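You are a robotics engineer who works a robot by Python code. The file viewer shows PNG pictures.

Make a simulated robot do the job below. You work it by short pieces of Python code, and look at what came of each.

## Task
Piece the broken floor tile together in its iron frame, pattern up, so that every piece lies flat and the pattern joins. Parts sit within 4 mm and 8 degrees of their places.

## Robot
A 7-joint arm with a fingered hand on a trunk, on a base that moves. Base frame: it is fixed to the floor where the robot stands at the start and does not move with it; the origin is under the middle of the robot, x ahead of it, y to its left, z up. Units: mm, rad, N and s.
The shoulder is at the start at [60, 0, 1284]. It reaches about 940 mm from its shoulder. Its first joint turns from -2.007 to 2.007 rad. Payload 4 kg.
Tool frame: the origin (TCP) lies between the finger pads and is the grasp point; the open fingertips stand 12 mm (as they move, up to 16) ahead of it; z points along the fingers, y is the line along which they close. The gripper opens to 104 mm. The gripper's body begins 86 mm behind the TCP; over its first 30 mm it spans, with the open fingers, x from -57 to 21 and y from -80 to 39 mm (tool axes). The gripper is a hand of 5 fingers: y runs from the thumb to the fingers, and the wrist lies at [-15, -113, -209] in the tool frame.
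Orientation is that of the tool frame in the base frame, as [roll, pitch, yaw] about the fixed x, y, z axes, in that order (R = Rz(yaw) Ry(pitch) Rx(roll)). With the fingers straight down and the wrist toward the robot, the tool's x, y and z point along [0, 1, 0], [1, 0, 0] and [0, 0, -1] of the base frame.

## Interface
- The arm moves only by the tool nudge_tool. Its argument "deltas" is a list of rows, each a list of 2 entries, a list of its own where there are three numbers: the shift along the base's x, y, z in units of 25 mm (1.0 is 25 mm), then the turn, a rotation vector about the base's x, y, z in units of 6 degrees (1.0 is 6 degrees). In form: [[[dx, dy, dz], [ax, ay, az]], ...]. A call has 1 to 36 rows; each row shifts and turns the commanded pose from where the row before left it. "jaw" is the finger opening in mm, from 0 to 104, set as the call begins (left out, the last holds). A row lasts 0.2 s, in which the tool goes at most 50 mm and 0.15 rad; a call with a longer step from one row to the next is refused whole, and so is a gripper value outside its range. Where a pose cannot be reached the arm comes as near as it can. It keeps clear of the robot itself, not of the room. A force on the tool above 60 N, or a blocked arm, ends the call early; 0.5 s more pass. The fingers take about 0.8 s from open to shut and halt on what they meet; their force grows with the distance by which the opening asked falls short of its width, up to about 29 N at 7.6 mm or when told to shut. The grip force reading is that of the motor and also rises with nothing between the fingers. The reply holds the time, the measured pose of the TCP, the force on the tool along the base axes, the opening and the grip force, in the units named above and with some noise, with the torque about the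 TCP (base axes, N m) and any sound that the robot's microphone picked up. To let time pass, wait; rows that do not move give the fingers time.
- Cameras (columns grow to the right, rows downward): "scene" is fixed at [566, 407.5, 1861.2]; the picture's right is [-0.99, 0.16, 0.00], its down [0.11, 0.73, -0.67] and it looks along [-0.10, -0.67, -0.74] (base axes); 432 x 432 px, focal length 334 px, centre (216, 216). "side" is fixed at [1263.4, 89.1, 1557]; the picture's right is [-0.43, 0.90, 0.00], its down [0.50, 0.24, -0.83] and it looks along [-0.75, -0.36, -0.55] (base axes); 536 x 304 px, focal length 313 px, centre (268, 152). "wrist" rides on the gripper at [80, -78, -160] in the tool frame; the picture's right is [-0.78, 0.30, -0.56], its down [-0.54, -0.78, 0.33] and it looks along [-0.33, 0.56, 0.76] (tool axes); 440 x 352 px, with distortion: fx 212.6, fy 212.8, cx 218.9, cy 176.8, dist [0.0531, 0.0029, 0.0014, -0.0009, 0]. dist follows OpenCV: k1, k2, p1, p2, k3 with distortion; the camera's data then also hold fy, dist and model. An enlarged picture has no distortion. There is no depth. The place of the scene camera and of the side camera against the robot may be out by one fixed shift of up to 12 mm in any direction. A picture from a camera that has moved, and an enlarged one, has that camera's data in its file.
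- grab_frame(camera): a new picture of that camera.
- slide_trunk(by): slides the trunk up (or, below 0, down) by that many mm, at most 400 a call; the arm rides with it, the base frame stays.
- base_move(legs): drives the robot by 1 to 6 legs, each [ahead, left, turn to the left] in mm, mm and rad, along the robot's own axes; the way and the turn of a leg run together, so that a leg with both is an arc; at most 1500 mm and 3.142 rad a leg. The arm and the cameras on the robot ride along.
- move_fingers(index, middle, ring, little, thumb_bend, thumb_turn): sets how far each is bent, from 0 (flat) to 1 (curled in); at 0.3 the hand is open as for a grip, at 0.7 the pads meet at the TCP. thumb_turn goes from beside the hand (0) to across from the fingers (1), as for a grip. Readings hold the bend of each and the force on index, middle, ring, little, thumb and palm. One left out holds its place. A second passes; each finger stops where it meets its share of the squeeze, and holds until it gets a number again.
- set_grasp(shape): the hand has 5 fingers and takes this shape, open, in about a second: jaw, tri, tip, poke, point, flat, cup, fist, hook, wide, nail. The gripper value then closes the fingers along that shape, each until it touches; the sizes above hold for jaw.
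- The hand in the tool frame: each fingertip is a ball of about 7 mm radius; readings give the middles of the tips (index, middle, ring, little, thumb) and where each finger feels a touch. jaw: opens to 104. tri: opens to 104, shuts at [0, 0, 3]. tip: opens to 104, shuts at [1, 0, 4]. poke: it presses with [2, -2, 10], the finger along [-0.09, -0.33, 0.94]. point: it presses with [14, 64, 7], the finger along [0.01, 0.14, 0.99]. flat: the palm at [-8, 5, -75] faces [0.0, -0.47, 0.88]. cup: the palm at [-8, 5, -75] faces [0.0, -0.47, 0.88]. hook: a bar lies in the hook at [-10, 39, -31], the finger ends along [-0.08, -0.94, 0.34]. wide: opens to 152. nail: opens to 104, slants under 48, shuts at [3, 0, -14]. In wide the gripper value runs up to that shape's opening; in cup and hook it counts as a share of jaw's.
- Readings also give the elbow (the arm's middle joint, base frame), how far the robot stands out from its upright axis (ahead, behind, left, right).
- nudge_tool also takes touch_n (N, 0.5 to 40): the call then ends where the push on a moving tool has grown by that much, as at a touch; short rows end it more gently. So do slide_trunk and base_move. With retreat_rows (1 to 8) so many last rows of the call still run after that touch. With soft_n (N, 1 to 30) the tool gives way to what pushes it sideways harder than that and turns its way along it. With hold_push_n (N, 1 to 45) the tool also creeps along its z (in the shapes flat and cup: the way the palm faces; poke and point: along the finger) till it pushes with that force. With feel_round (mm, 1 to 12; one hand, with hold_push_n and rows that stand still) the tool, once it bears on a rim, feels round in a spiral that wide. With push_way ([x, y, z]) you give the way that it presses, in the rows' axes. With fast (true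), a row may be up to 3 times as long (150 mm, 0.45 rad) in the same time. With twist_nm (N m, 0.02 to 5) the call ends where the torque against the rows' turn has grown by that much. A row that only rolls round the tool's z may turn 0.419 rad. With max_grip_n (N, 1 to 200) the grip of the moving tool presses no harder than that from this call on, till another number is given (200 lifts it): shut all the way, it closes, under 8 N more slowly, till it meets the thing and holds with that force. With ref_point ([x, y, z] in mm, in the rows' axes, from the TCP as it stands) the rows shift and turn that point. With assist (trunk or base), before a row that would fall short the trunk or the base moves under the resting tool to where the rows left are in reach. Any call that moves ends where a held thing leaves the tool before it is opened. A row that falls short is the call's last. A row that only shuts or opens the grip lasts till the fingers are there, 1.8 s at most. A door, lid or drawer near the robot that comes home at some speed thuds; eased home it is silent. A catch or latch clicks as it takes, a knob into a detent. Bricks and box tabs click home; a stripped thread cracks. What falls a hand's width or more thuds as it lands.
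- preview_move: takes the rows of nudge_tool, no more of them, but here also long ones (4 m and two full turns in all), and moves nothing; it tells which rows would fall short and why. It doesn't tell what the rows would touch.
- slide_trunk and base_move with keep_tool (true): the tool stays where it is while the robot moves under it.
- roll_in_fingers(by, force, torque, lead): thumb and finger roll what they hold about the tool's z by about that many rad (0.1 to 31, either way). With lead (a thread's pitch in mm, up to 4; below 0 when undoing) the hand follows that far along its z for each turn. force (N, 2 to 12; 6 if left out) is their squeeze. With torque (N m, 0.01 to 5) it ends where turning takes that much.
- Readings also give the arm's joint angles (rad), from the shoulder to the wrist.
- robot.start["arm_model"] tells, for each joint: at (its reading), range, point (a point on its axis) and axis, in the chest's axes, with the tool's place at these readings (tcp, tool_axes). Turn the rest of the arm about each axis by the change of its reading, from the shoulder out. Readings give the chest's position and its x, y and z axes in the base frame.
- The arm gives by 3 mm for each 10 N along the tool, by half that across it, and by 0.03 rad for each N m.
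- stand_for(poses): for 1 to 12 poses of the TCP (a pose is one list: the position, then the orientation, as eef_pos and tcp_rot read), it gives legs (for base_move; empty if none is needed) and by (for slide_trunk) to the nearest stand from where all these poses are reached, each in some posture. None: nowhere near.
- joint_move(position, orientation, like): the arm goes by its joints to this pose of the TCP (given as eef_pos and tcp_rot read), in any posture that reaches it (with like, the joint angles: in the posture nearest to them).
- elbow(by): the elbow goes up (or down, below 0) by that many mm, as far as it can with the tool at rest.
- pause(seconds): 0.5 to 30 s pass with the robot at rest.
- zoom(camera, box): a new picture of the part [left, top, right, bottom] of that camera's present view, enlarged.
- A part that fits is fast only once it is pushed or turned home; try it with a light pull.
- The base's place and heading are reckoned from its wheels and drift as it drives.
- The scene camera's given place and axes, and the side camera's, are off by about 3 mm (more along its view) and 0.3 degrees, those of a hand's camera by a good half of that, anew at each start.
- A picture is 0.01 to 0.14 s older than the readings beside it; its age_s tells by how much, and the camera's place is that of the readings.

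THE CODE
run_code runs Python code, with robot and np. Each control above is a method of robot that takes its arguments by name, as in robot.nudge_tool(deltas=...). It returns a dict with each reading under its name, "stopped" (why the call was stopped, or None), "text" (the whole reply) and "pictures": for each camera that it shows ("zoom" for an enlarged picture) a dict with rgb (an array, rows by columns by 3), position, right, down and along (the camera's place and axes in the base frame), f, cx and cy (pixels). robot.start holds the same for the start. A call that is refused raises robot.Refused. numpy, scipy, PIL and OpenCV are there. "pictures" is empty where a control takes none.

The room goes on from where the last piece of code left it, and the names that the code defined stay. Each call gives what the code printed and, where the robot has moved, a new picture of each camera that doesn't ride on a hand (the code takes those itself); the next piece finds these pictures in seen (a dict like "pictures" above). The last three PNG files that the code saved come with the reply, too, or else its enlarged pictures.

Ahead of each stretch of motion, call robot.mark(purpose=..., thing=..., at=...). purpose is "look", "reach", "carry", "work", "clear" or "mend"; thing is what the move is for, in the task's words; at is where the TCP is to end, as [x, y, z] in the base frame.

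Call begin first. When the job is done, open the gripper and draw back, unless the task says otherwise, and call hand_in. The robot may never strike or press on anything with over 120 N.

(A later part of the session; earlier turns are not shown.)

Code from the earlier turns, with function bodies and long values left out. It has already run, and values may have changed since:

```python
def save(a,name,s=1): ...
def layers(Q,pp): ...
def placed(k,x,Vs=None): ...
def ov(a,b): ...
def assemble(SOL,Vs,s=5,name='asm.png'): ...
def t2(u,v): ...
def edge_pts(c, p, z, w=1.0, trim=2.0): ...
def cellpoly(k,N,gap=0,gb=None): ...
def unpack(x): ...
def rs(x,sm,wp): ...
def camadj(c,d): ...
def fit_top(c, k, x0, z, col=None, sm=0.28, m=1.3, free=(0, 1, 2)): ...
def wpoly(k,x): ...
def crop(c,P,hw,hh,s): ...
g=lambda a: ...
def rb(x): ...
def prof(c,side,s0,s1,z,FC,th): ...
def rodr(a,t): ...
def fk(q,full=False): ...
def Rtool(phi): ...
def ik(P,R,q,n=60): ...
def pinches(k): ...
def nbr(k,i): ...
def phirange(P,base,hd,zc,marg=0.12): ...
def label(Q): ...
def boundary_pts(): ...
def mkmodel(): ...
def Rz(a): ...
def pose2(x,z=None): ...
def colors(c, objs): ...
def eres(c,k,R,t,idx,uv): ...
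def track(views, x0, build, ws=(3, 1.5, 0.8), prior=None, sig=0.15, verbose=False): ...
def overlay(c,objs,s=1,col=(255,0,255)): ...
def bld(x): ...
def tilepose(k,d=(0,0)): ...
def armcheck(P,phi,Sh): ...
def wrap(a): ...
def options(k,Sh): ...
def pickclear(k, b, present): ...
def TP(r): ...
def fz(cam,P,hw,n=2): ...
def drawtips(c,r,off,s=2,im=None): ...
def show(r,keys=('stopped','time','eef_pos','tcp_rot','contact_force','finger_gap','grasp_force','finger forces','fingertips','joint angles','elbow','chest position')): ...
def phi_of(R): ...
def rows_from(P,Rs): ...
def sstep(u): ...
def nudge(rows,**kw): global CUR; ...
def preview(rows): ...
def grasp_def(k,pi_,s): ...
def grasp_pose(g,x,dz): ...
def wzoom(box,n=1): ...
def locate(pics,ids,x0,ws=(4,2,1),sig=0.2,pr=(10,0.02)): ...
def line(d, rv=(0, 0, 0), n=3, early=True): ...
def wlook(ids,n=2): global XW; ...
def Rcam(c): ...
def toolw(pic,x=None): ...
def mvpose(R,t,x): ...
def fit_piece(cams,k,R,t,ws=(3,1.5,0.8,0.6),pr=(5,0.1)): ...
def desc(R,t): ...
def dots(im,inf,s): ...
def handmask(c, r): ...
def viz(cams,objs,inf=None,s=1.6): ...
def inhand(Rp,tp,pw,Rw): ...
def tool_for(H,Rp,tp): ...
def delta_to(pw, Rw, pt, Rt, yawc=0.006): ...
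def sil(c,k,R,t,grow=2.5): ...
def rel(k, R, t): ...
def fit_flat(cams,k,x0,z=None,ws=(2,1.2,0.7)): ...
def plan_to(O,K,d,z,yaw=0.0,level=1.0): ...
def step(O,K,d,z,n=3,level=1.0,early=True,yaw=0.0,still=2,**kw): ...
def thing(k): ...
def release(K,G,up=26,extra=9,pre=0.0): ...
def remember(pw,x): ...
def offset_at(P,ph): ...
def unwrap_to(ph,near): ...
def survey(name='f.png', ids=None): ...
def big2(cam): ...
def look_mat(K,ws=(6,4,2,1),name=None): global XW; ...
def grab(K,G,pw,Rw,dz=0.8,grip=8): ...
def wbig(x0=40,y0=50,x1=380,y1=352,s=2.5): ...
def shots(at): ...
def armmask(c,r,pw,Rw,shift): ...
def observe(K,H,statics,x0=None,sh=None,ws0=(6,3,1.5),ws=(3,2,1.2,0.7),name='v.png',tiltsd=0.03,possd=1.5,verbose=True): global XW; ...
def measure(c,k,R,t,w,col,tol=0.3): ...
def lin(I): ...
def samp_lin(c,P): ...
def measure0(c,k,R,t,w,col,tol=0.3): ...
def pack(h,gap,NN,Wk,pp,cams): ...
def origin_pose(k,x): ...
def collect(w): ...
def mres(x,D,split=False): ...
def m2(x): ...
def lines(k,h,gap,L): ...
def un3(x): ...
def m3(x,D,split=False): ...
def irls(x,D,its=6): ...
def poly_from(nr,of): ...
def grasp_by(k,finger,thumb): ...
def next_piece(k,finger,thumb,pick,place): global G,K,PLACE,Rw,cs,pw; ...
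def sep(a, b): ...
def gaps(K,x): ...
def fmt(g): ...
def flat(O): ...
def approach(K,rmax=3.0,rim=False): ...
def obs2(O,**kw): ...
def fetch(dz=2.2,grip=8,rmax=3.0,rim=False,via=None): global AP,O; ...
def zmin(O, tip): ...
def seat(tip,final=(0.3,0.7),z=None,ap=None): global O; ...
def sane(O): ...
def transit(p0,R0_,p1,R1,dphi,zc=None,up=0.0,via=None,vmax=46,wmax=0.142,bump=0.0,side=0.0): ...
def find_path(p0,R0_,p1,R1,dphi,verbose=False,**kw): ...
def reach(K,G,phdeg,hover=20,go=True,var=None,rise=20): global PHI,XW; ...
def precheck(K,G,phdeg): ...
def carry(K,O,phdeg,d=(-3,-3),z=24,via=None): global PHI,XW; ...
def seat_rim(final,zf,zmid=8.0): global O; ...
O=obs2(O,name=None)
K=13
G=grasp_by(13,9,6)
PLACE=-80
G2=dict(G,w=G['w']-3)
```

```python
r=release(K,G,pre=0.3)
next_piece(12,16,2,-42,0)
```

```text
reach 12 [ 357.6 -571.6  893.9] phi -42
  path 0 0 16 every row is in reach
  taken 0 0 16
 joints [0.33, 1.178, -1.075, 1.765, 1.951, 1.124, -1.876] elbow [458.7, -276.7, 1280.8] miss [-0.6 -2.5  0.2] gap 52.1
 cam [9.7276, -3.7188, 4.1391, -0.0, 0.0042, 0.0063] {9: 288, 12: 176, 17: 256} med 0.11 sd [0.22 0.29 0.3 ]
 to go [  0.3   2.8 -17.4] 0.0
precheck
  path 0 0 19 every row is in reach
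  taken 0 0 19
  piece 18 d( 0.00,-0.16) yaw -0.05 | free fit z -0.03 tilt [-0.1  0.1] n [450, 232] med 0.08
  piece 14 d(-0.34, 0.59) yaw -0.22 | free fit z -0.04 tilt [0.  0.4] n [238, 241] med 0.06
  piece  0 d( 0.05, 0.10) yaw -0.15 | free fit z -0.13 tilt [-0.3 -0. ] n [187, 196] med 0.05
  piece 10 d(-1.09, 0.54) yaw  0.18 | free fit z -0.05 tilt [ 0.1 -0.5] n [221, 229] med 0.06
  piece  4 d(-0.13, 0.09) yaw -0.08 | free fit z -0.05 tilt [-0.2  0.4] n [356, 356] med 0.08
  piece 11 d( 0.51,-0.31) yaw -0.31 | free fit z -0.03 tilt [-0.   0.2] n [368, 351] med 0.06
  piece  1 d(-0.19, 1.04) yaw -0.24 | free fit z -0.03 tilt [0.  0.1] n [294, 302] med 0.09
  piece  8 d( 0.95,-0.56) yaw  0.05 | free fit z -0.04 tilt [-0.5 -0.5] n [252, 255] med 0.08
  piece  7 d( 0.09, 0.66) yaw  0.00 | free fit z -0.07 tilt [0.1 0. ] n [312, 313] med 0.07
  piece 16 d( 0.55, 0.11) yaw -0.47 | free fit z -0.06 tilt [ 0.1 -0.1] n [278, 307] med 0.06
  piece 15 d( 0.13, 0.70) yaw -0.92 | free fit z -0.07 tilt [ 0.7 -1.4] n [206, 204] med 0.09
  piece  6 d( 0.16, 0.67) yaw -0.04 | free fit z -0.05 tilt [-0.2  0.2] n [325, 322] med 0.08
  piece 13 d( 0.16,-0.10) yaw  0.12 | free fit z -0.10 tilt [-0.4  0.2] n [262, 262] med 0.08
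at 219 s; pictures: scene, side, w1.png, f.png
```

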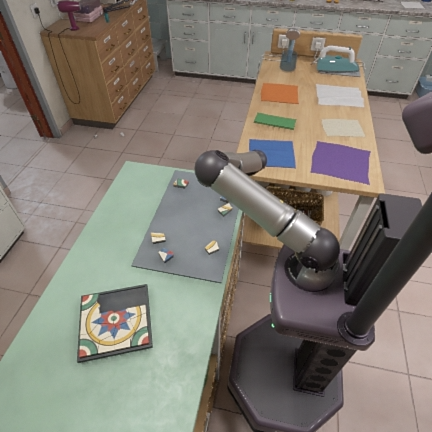

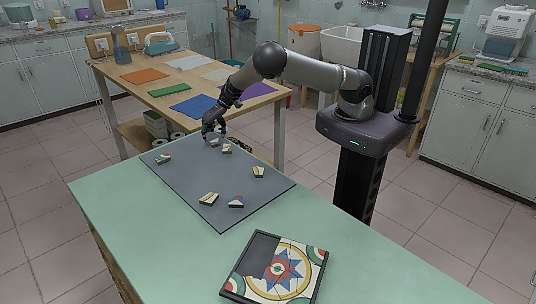

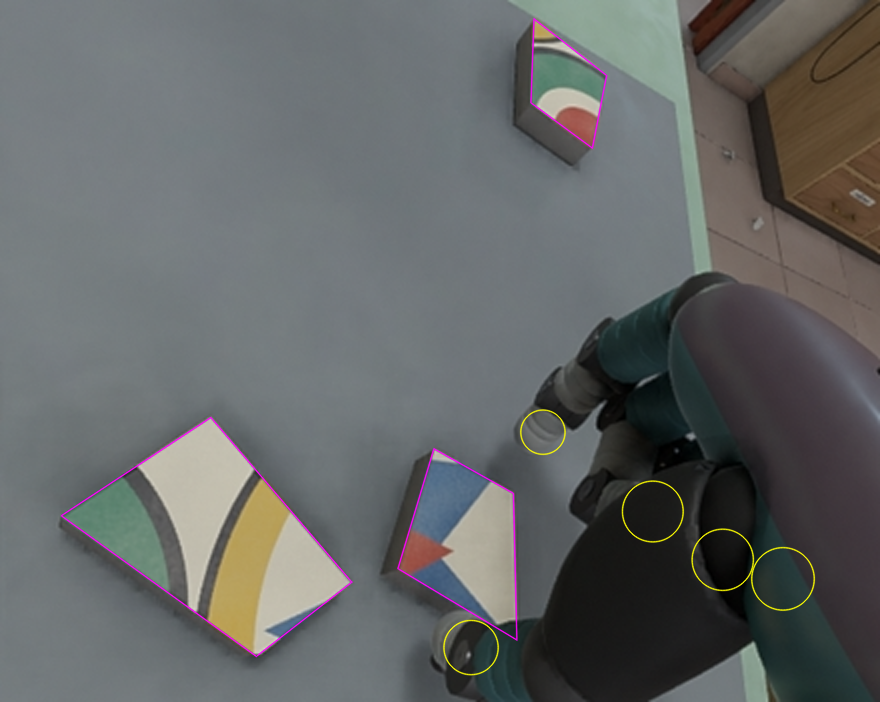

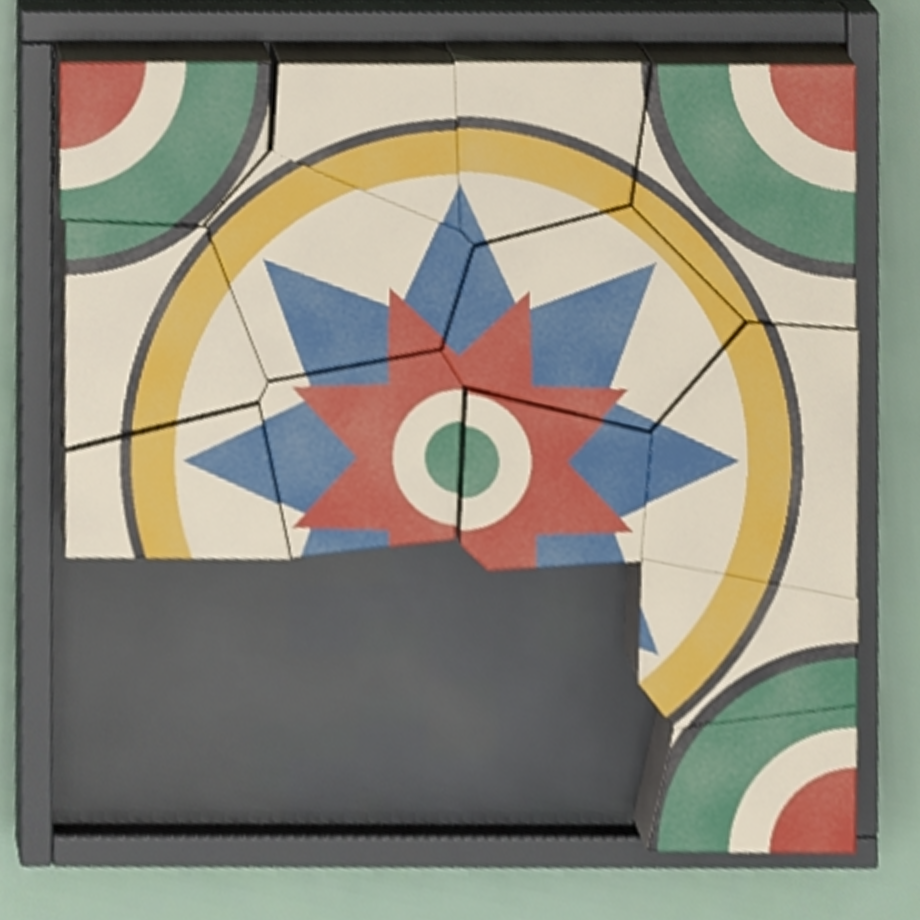

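```python
if fetch(dz=2.8) and sane(O): seat('index',(1.0,1.3))
```

```text
approach (np.float64(-1.5), np.float64(-2.5)) 11:3.5 8:2.3 16:2.5
 cam [9.6467, -4.0815, 4.4257, 0.0007, 0.0015, 0.0079] {9: 288, 12: 180, 17: 222} med 0.12 sd [0.2  0.25 0.3 ]
 left over (tool axes) [-0.54  1.44  1.63] [-0.02  0.2   0.11]
 cam [9.0848, -4.1832, 4.5149, 0.0015, 0.0021, 0.006] {9: 286, 12: 177, 17: 224} med 0.11 sd [0.2  0.24 0.29]
 left over [-0.47  0.43 -0.02]
 gap 35.4 of 39.6 [7.0, 0.0, 0.1, 0.0, 7.2, 0.1] [-0.1, 23.0, 4.4] [0.4, -26.8, 3.2] [-0.02, -0.01, 0.12]
 piece moved [-1.54  0.69  0.  ] [-0.3  0.2 -0.3] [130, 21, 145] med 0.12 in hand [-0.95 -2.58  2.27]
carry 12 [ 831.  -140.7  900.2] phi -1
  path 0 0 19 every row is in reach
  taken 0 0 19
 joints [-0.756, 1.119, -0.888, 1.501, 1.733, 0.653, -1.297] elbow [504.8, 49.8, 1299.3] miss [ 1.  -0.6  1.7] gap 35.6 [6.9, 0.1, 0.0, 0.0, 6.9, 0.0]
 cam [5.0991, -3.6602, 4.0601, -0.0037, -0.0012, 0.0071] n [102, 134, 88] 2616 med 0.07 sd [0.04 0.05 0.08] [0.23 0.27 0.18]
 in hand [-1.12 -2.37  1.9 ] turned [-0.2  1.7  0. ]
 ==> d(-0.35, -3.23) z 25.63 yaw 0.07 tilt [-0.3 -1.2]
 cmd [ -1.18   0.71 -11.97] [-1.18  0.31 -0.07] read [ -0.8   0.4 -12. ] F [0.9, 0.6, -0.6] ff [6.9, 0.1, 0.1, 0.0, 6.9, 0.0] gap 35.6
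 cam [3.2516, -3.8035, 3.8599, -0.0025, 0.0004, 0.0062] n [93, 132, 92] 2540 med 0.07 sd [0.05 0.05 0.08] [0.26 0.28 0.19]
 in hand [-0.93 -2.48  1.77] turned [-0.2 -1.  -0.1]
 ==> d(-1.02, -3.23) z 14.91 yaw 0.13 tilt [0.  0.9]
 gaps 11:4.1 8:3.1 16:2.0
 cmd [ 1.8   4.59 -1.9 ] [ 0.87 -0.02 -0.13] read [ 0.7  4.  -2.2] F [-0.53, -0.17, -0.36] ff [6.8, 0.0, 0.0, 0.1, 6.8, 0.0] gap 35.5
 cam [4.5926, -3.4874, 2.2146, -0.0009, 0.0005, 0.0072] n [86, 133, 88] 2430 med 0.07 sd [0.05 0.05 0.09] [0.28 0.29 0.18]
 in hand [-1.02 -2.52  1.64] turned [ 0.1 -1.5  0.2]
 ==> d(1.05, 1.28) z 12.71 yaw -0.02 tilt [0.1 1.6]
 gaps 11:0.1 8:-1.3 16:0.0
at 229 s; pictures: scene, side, v.png
```

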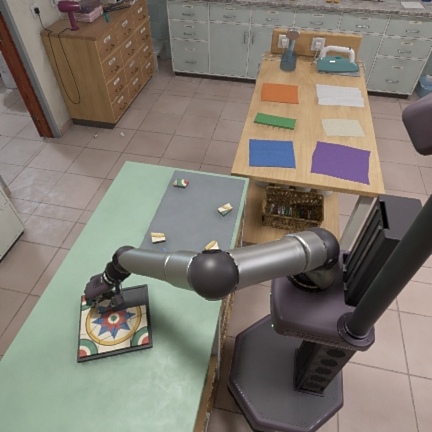

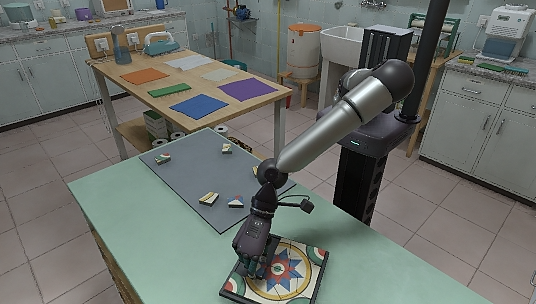

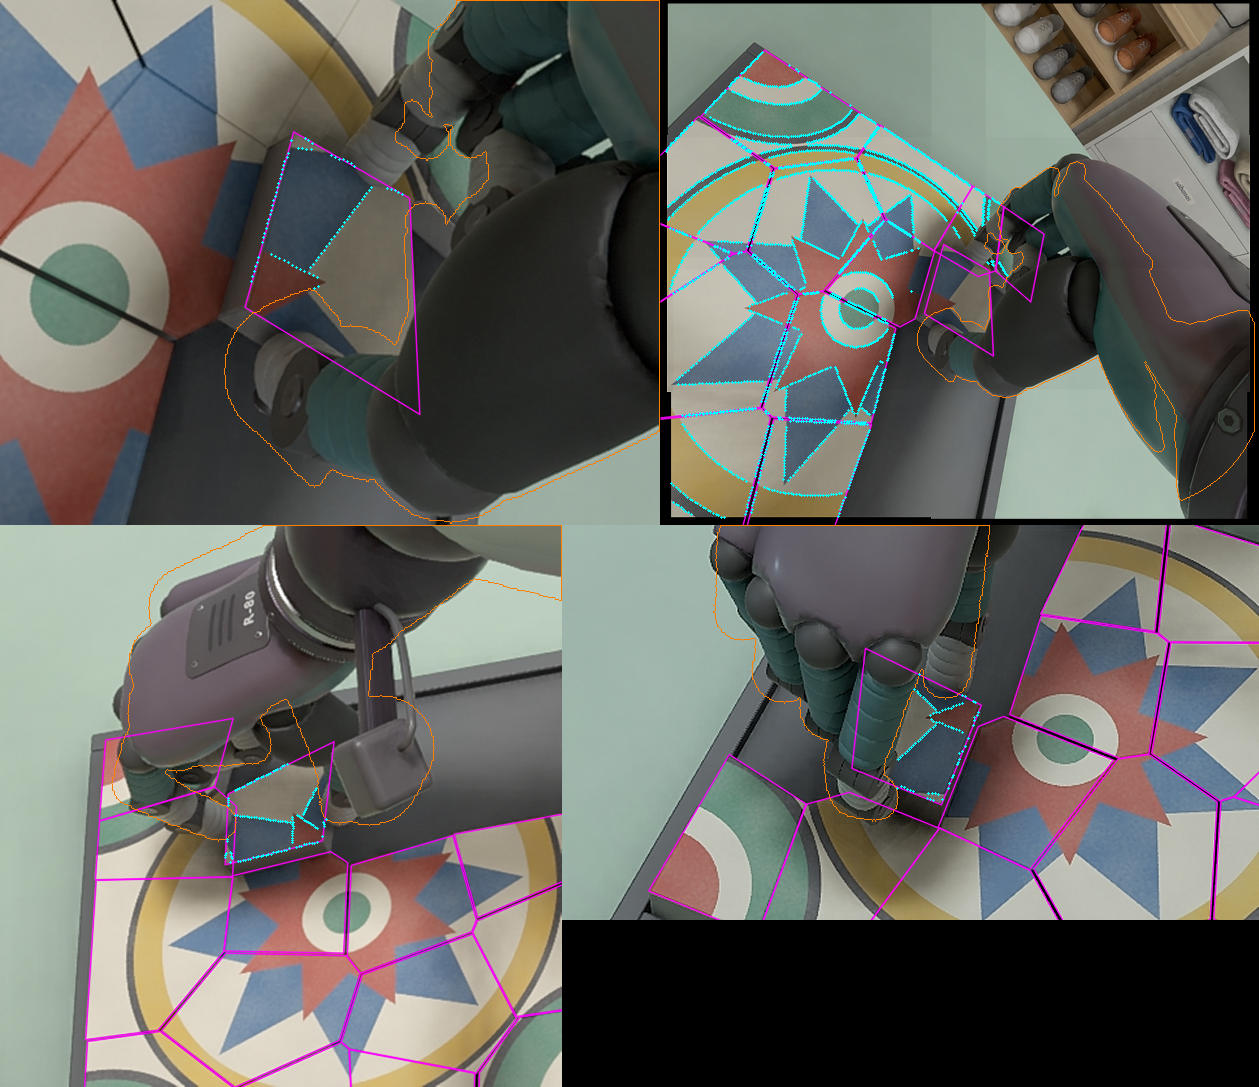

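```python
r=release(K,G,pre=0.3)
next_piece(2,5,7,35,-94)
```

```text
reach 2 [ 628.8 -315.1  894. ] phi 36
  path 0 0 8 every row is in reach
  taken 0 0 8
 joints [-0.227, 1.073, -0.906, 1.691, 1.604, 1.333, -2.347] elbow [515.7, -111.8, 1314.8] miss [-0.3  0.8  2.5] gap 52.3
 cam [5.218, -3.82, 5.2612, -0.0025, -0.0023, 0.0075] {2: 220} med 0.06 sd [0.57 0.75 0.57]
 to go [  1.4  -1.2 -21.4] 0.2
precheck
  path 0 0 21 every row is in reach
  taken 0 0 21
  piece 18 d( 0.00,-0.16) yaw -0.05 | free fit z -0.03 tilt [-0.1  0.1] n [450, 232] med 0.08
  piece 14 d(-0.34, 0.59) yaw -0.22 | free fit z -0.04 tilt [0.  0.4] n [238, 241] med 0.06
  piece  0 d( 0.05, 0.10) yaw -0.15 | free fit z -0.13 tilt [-0.3  0. ] n [186, 195] med 0.05
  piece 10 d(-1.09, 0.54) yaw  0.18 | free fit z -0.05 tilt [ 0.1 -0.5] n [221, 229] med 0.06
  piece  4 d(-0.13, 0.10) yaw -0.07 | free fit z -0.05 tilt [-0.2  0.4] n [354, 355] med 0.08
  piece 11 d( 0.51,-0.31) yaw -0.30 | free fit z -0.04 tilt [-0.   0.2] n [372, 352] med 0.06
  piece  1 d(-0.19, 1.04) yaw -0.25 | free fit z -0.03 tilt [0.  0.1] n [294, 302] med 0.09
  piece  8 d( 0.93, 0.29) yaw  0.12 | free fit z -0.03 tilt [-0.5 -0.3] n [254, 257] med 0.11
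  piece  7 d( 0.09, 0.66) yaw  0.00 | free fit z -0.06 tilt [0.1 0. ] n [313, 313] med 0.07
  piece 16 d( 0.59, 0.09) yaw -0.44 | free fit z -0.07 tilt [ 0.1 -0. ] n [276, 302] med 0.06
  piece 15 d( 0.13, 0.70) yaw -0.94 | free fit z -0.08 tilt [ 0.7 -1.4] n [206, 206] med 0.09
  piece  6 d( 0.16, 0.67) yaw -0.04 | free fit z -0.05 tilt [-0.2  0.2] n [325, 322] med 0.08
  piece 13 d( 0.16,-0.10) yaw  0.12 | free fit z -0.10 tilt [-0.4  0.2] n [262, 262] med 0.07
  piece 12 d( 0.49, 0.07) yaw -0.17 | free fit z -0.09 tilt [-0.  -0.2] n [196, 194] med 0.07
at 234 s; pictures: scene, side, w1.png, f.png
```

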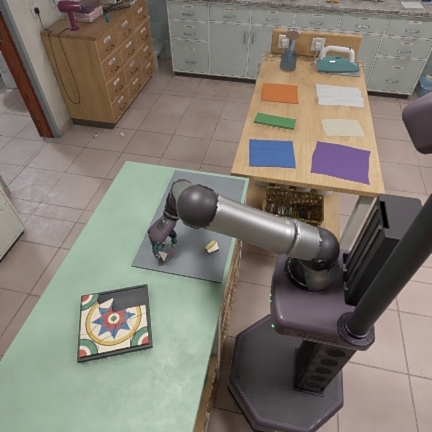

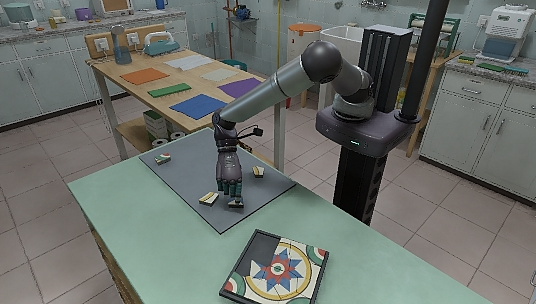

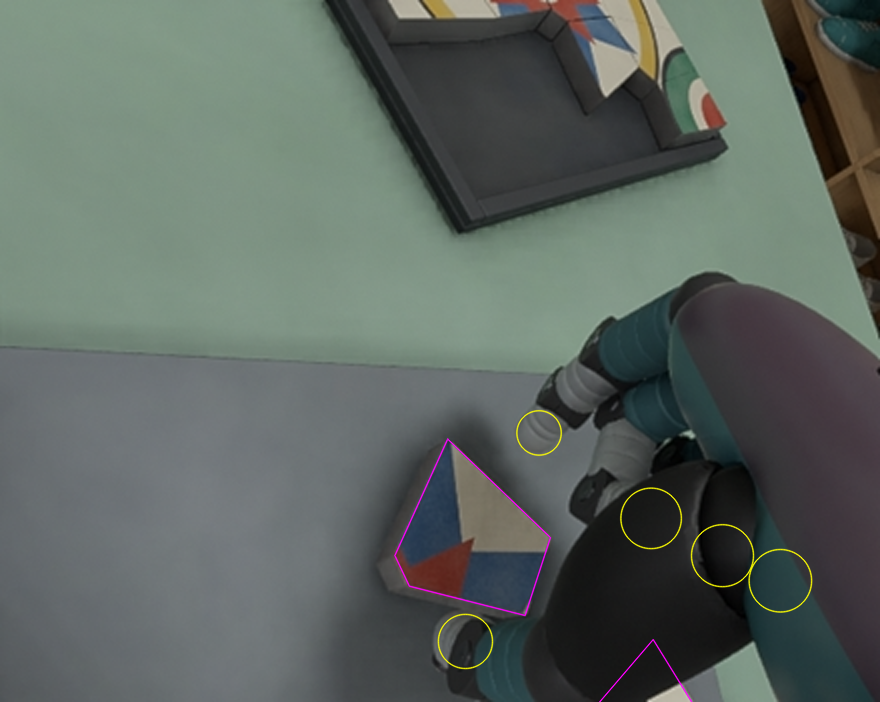

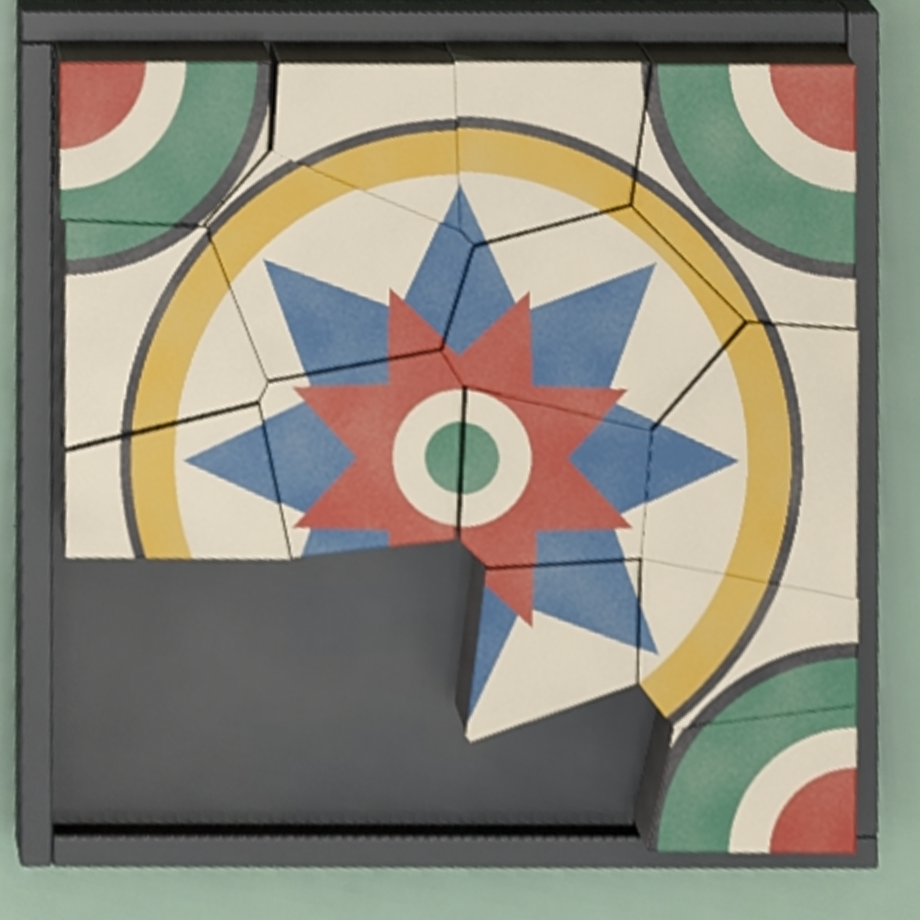

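```python
if fetch(dz=2.4) and sane(O): seat('thumb',(1.0,1.3))
```

```text
approach (np.float64(-1.75), np.float64(-1.75)) 8:3.9 7:2.7 13:2.4 12:2.5
 cam [6.109, -3.5931, 4.4588, -0.0024, -0.0009, 0.0073] {2: 198} med 0.07 sd [0.5  0.7  0.56]
 left over (tool axes) [-0.35 -0.22 -0.46] [ 0.08  0.01 -0.23]
 gap 33.8 of 39.1 [4.4, 0.1, 0.0, 0.0, 4.5, 0.0] [0.3, 24.4, 3.5] [-0.2, -26.3, 2.4] [0.0, -0.1, -0.03]
 piece moved [-0.12  0.77  0.21] [ 0.2 -0.2  0. ] [173, 172, 96] med 0.15 in hand [0.46 0.57 1.77]
carry 2 [ 787.2 -139.4  899.6] phi -93
  path 0 0 21 every row is in reach
  taken 0 0 21
 joints [-1.066, 1.559, -1.44, 1.257, 0.92, 1.176, 1.223] elbow [483.2, 159.5, 1153.4] miss [0.9 1.2 1. ] gap 34.6 [6.7, 0.1, 0.0, 0.0, 6.7, 0.1]
 cam [4.7455, -2.9745, 4.3012, -0.0035, 0.0021, 0.0091] n [150, 0, 172] 2537 med 0.07 sd [0.16 0.11 0.25] [0.26 0.21 0.14]
 in hand [1.92 0.35 0.65] turned [1.1 0.9 0.6]
 ==> d(0.46, -0.25) z 26.23 yaw -0.47 tilt [-1.  -0.8]
 cmd [ -2.13  -1.62 -12.46] [-0.83  1.03  0.46] read [ -3.2  -1.4 -13.7] F [-0.2, 0.2, -1.0] ff [6.7, 0.0, 0.0, 0.0, 6.8, 0.1] gap 34.6
 cam [4.5654, -2.9674, 3.6181, -0.0001, 0.002, 0.0065] n [156, 0, 174] 2268 med 0.07 sd [0.16 0.11 0.24] [0.25 0.22 0.14]
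 in hand [2.06 0.23 0.5 ] turned [0.  0.2 0.1]
 ==> d(-2.38, -0.49) z 12.72 yaw -0.22 tilt [-0.5 -0.2]
 gaps 8:3.4 7:1.4 13:1.0 12:3.3
 cmd [3.29 1.95 0.34] [-0.21  0.51  0.22] read [2.8 0.7 0.5] F [0.2, 0.14, -0.37] ff [6.7, 0.0, 0.0, 0.1, 6.7, 0.0] gap 34.6
 cam [4.2004, -3.4393, 3.4566, -0.0, 0.0026, 0.0073] n [151, 0, 174] 2309 med 0.07 sd [0.15 0.1  0.24] [0.26 0.23 0.15]
 in hand [1.96 0.29 0.6 ] turned [-0.2  0.1 -0. ]
 ==> d(0.83, -0.36) z 12.81 yaw -0.20 tilt [0.1 0.4]
 gaps 8:1.1 7:1.6 13:1.8 12:0.2
at 244 s; pictures: scene, side, v.png
```

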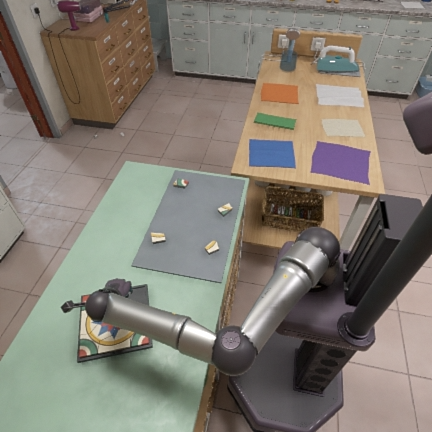

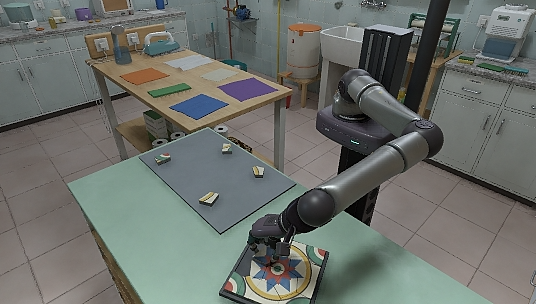

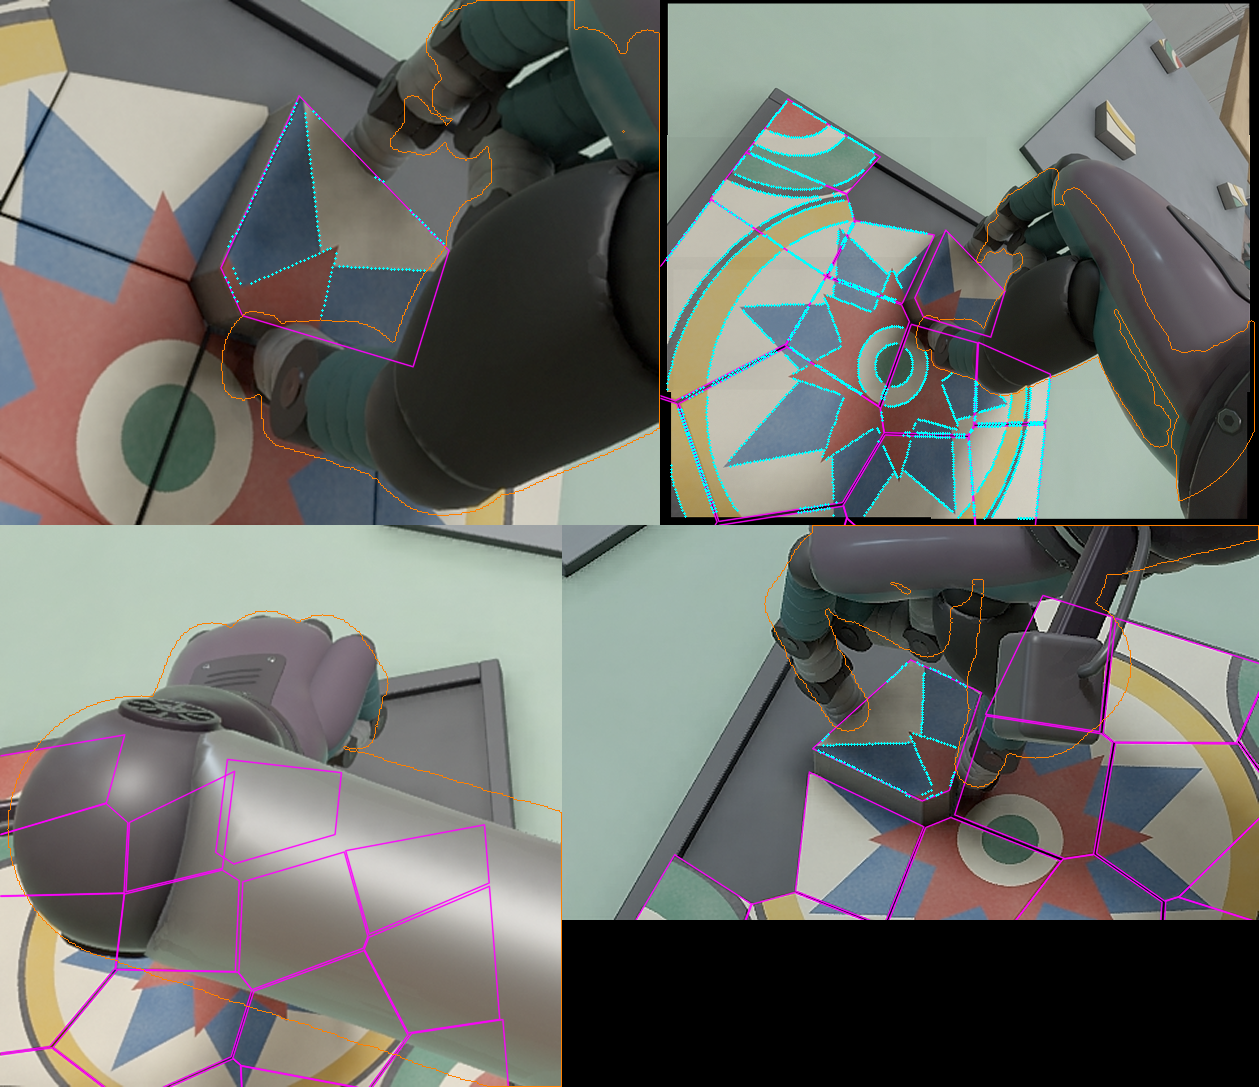

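```python
r=step(O,K,(0.8,1.1),12.6,n=1,level=0,touch_n=6); O=obs2(O,name=None); save(np.zeros((8,8,3)),'n.png')
```

```text
cmd [-0.1   1.45 -0.21] [0.  0.  0.2] read [ 0.1  2.9 -1.1] F [-0.4, -0.26, -0.43] ff [7.0, 0.0, 0.1, 0.1, 6.6, 0.0] gap 34.6
 cam [4.4416, -4.444, 3.4193, 0.0012, 0.0012, 0.0083] n [150, 0, 175] 2434 med 0.07 sd [0.15 0.1  0.24] [0.26 0.22 0.14]
 in hand [1.94 0.39 0.69] turned [-0.1 -0.3  0.1]
 ==> d(1.17, 1.04) z 12.48 yaw 0.10 tilt [0.4 0.4]
 gaps 8:-0.2 7:0.3 13:1.9 12:-0.1
at 245 s; pictures: scene, side, n.png
```

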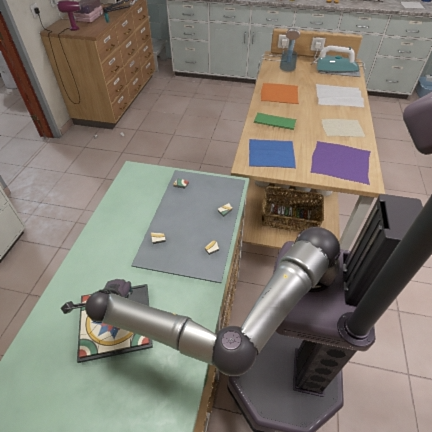

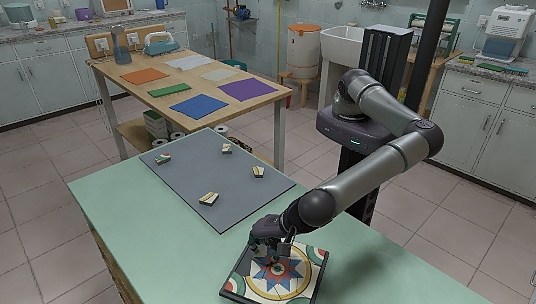

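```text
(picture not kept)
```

```python
r=release(K,G,pre=0.3)
next_piece(3,15,5,-164,-1)
```

```text
reach 3 [ 459.4 -321.8  893.7] phi -164
  path 0 0 11 every row is in reach
  taken 0 0 11
 joints [-0.768, 1.567, -1.44, 1.894, 0.963, 1.351, 1.489] elbow [535.4, 67.6, 1145.3] miss [-2.8 -1.9  1.9] gap 59.9
 cam [8.6934, -4.9913, 4.1956, 0.0043, 0.0008, 0.0041] {3: 217, 9: 78} med 0.07 sd [0.52 0.56 0.45]
 to go [  2.6   0.7 -18. ] 0.3
precheck
  path 0 0 27 every row is in reach
  taken 0 0 27
  piece 18 d( 0.01,-0.17) yaw -0.04 | free fit z -0.04 tilt [-0.1  0.1] n [450, 232] med 0.08
  piece 14 d(-0.34, 0.59) yaw -0.22 | free fit z -0.03 tilt [0.  0.4] n [239, 242] med 0.06
  piece  0 d( 0.05, 0.10) yaw -0.14 | free fit z -0.12 tilt [-0.3 -0.1] n [189, 196] med 0.05
  piece 10 d(-1.10, 0.52) yaw  0.17 | free fit z -0.05 tilt [ 0.1 -0.6] n [229, 229] med 0.07
  piece  4 d(-0.12, 0.12) yaw -0.05 | free fit z -0.06 tilt [-0.2  0.4] n [355, 355] med 0.08
  piece 11 d( 0.51,-0.30) yaw -0.30 | free fit z -0.04 tilt [-0.   0.2] n [371, 352] med 0.06
  piece  1 d(-0.19, 1.04) yaw -0.25 | free fit z -0.04 tilt [0.  0.1] n [296, 302] med 0.08
  piece  8 d( 0.96, 0.39) yaw -0.05 | free fit z -0.03 tilt [-0.5 -0.3] n [254, 256] med 0.10
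  piece  7 d( 0.10, 0.63) yaw  0.03 | free fit z -0.04 tilt [-0.   0.3] n [313, 313] med 0.07
  piece 16 d( 0.59, 0.09) yaw -0.44 | free fit z -0.07 tilt [ 0.1 -0. ] n [273, 302] med 0.06
  piece 15 d( 0.13, 0.70) yaw -0.94 | free fit z -0.07 tilt [ 0.7 -1.4] n [206, 205] med 0.09
  piece  6 d( 0.16, 0.67) yaw -0.04 | free fit z -0.05 tilt [-0.2  0.2] n [325, 324] med 0.07
  piece 13 d( 0.15,-0.10) yaw  0.12 | free fit z -0.10 tilt [-0.4  0.2] n [262, 262] med 0.08
  piece 12 d( 0.65, 0.04) yaw -0.03 | free fit z -0.09 tilt [ 0.1 -0.2] n [192, 192] med 0.07
  piece  2 d( 0.21,-0.15) yaw -0.84 | free fit z -0.09 tilt [-0.2 -0.4] n [228, 229] med 0.08
at 250 s; pictures: scene, side, w1.png, f.png
```

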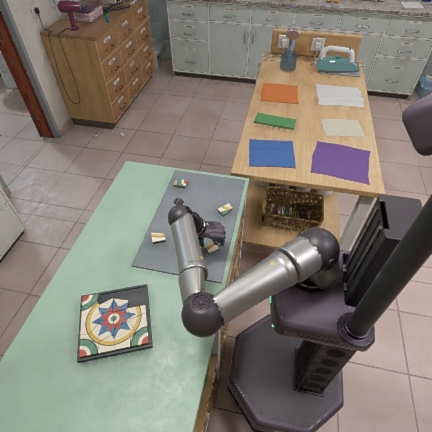

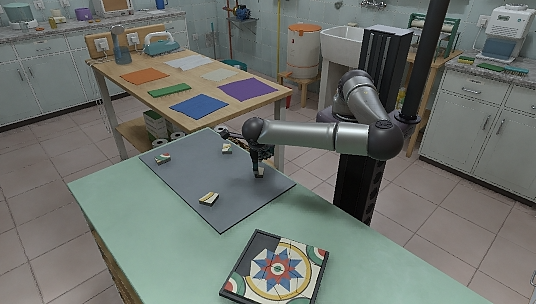

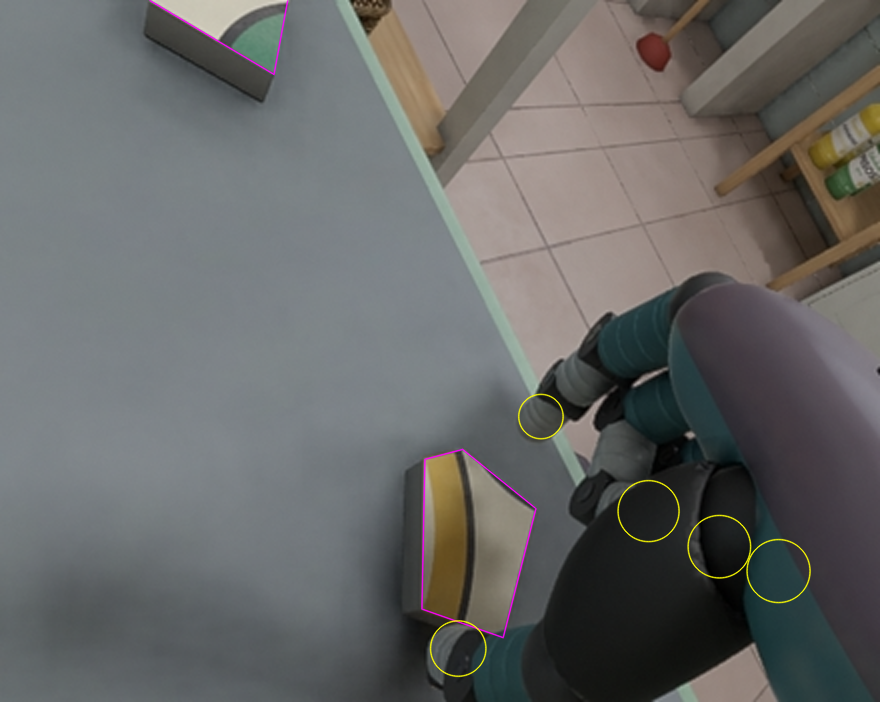

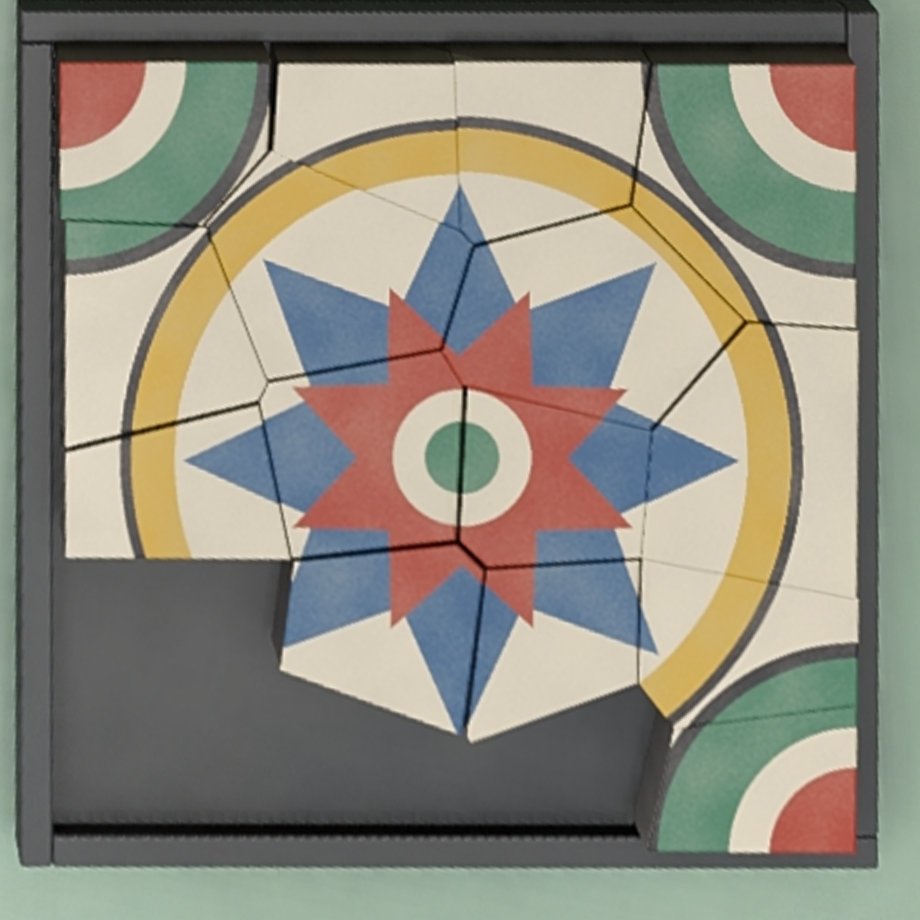

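```python
if fetch(dz=2.9) and sane(O): seat('index',(0.7,1.4))
```

```text
approach (np.float64(-2.0), np.float64(-2.0)) 16:3.9 15:1.8 12:1.6 2:3.6 B:-0.9
 cam [7.3511, -4.8045, 4.312, 0.0052, 0.0009, 0.0045] {3: 213} med 0.10 sd [0.62 0.61 0.5 ]
 left over (tool axes) [0.05 1.   0.69] [-0.07 -0.1   0.31]
 gap 42.8 of 47.2 [7.8, 0.0, 0.0, 0.0, 7.6, 0.0] [0.8, 27.8, 4.2] [0.6, -30.4, 2.2] [0.0, -0.18, 0.19]
 piece moved [1.28 0.19 0.39] [-0.3 -0.2  0.4] [198, 130, 66] med 0.11 in hand [0.12 1.2  3.03]
carry 3 [ 833.5 -176.1  900.8] phi -1
  path 0 0 26 every row is in reach
  taken 0 0 26
 joints [-0.583, 1.051, -0.703, 1.454, 1.592, 0.557, -1.325] elbow [510.0, -0.9, 1320.9] miss [ 2.1  0.5 -1.5] gap 42.6 [7.7, 0.0, 0.0, 0.0, 7.6, 0.1]
 cam [3.6333, -3.4504, 3.2483, -0.002, 0.0015, 0.0076] n [168, 170, 179] 2459 med 0.07 sd [0.07 0.05 0.08] [0.33 0.24 0.13]
 in hand [0.3  0.85 2.89] turned [-0.3 -0.5  0.2]
 ==> d(0.27, -2.28) z 23.10 yaw 0.34 tilt [-0.1  0.4]
 cmd [ -2.27   0.15 -10.38] [ 0.41  0.08 -0.33] read [ -3.4  -1.5 -10.9] F [-0.6, 0.6, -0.7] ff [7.7, 0.0, 0.1, 0.1, 7.6, 0.1] gap 42.6
 cam [4.9197, -3.8487, 2.7179, -0.0024, 0.0001, 0.0057] n [168, 170, 180] 2521 med 0.07 sd [0.07 0.05 0.08] [0.3  0.22 0.13]
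 in hand [0.37 0.94 2.78] turned [ 0.1  0.1 -0. ]
 ==> d(-2.37, -2.99) z 13.28 yaw -0.15 tilt [ 0.2 -0.1]
 gaps 16:4.8 15:1.9 12:2.4 2:4.4 B:-1.9
 cmd [ 2.84  4.54 -1.27] [-0.12 -0.17  0.15] read [4.4 5.1 1.1] F [-0.3, -0.25, -0.23] ff [7.3, 0.0, 0.0, 0.0, 7.8, 0.0] gap 42.6
 cam [4.5312, -4.2868, 3.5355, -0.0017, 0.0004, 0.0078] n [168, 171, 179] 2476 med 0.07 sd [0.07 0.05 0.08] [0.3  0.23 0.13]
 in hand [0.3  0.82 2.86] turned [ 0.1 -0.7  0. ]
 ==> d(0.58, 1.20) z 12.60 yaw -0.20 tilt [0.1 0.6]
 gaps 16:-0.2 15:-0.1 12:-0.6 2:2.3 B:2.3
at 261 s; pictures: scene, side, v.png
```

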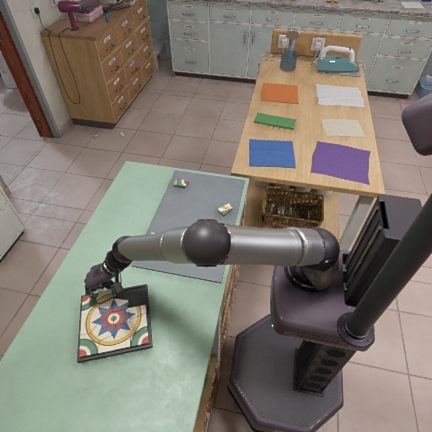

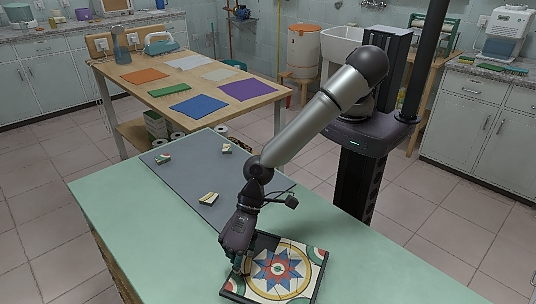

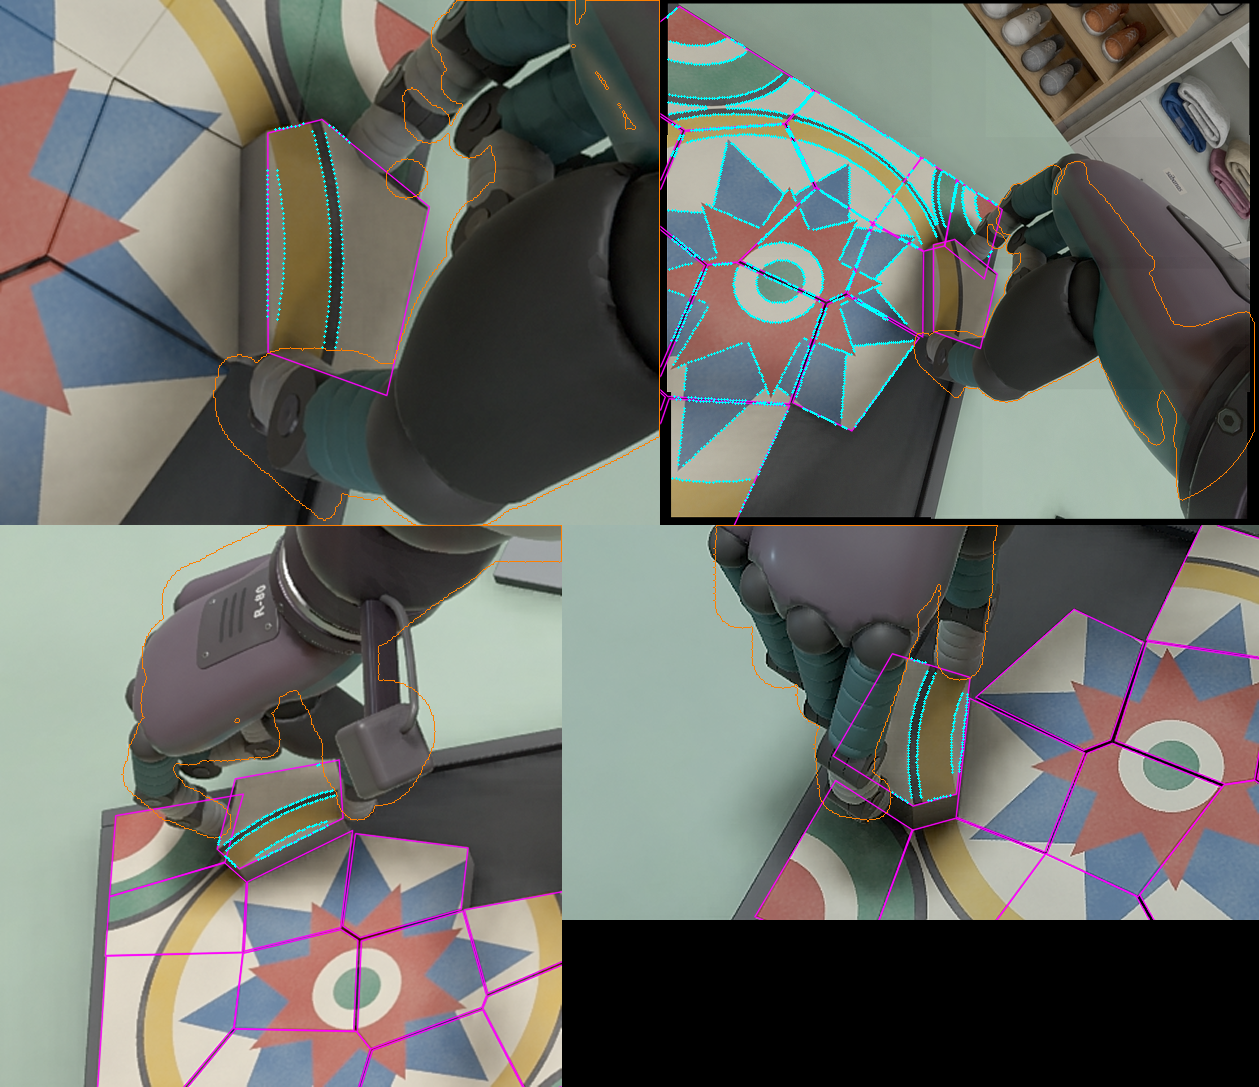

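```python
r=release(K,G,pre=0.0)
next_piece(9,2,'rim',-157,-1)
```

```text
reach 9 [ 375.  -504.5  893.8] phi -157
  path 0 0 23 every row is in reach
  taken 0 0 23
 joints [-0.244, 1.541, -1.429, 1.7, 0.983, 1.075, 1.107] elbow [559.2, -109.7, 1153.9] miss [-0.5  0.9 -0.5] gap 66.1
 cam [9.3588, -3.6288, 4.3877, 0.0011, -0.0001, 0.0068] {9: 247} med 0.07 sd [0.62 0.75 0.55]
 to go [ -0.6  -0.2 -18.2] -0.5
precheck
  path 0 0 25 every row is in reach
  taken 0 0 25
  piece 18 d( 0.01,-0.16) yaw -0.05 | free fit z -0.03 tilt [-0.1  0.1] n [450, 232] med 0.08
  piece 14 d(-0.34, 0.59) yaw -0.22 | free fit z -0.04 tilt [0.  0.4] n [237, 241] med 0.06
  piece  0 d( 0.05, 0.10) yaw -0.14 | free fit z -0.13 tilt [-0.3 -0. ] n [188, 195] med 0.05
  piece 10 d(-1.09, 0.54) yaw  0.17 | free fit z -0.05 tilt [ 0.1 -0.5] n [222, 229] med 0.06
  piece  4 d(-0.11, 0.18) yaw -0.16 | free fit z -0.06 tilt [-0.2  0.4] n [355, 355] med 0.08
  piece 11 d( 0.54,-0.27) yaw -0.25 | free fit z -0.04 tilt [-0.1  0.2] n [371, 352] med 0.06
  piece  1 d(-0.19, 1.04) yaw -0.25 | free fit z -0.04 tilt [0.  0.1] n [293, 302] med 0.09
  piece  8 d( 0.91, 0.47) yaw -0.16 | free fit z -0.07 tilt [-0.4 -0.5] n [256, 257] med 0.09
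  piece  7 d( 0.09, 0.63) yaw  0.04 | free fit z -0.04 tilt [-0.   0.4] n [313, 313] med 0.07
  piece 16 d( 0.70, 0.11) yaw -0.40 | free fit z -0.06 tilt [ 0.1 -0. ] n [272, 298] med 0.06
  piece 15 d( 0.13, 0.70) yaw -0.93 | free fit z -0.07 tilt [ 0.7 -1.4] n [206, 204] med 0.09
  piece  6 d( 0.16, 0.67) yaw -0.04 | free fit z -0.05 tilt [-0.2  0.2] n [325, 322] med 0.08
  piece 13 d( 0.16,-0.10) yaw  0.11 | free fit z -0.10 tilt [-0.4  0.2] n [262, 262] med 0.07
  piece 12 d( 0.54, 0.96) yaw -0.54 | free fit z -0.09 tilt [ 0.2 -0.4] n [182, 183] med 0.08
  piece  2 d( 0.21,-0.14) yaw -0.82 | free fit z -0.09 tilt [-0.2 -0.3] n [227, 227] med 0.08
  piece  3 d( 0.28, 1.37) yaw -0.27 | free fit z -0.14 tilt [ 0.2 -0.5] n [225, 224] med 0.07
at 269 s; pictures: scene, side, w1.png, f.png
```

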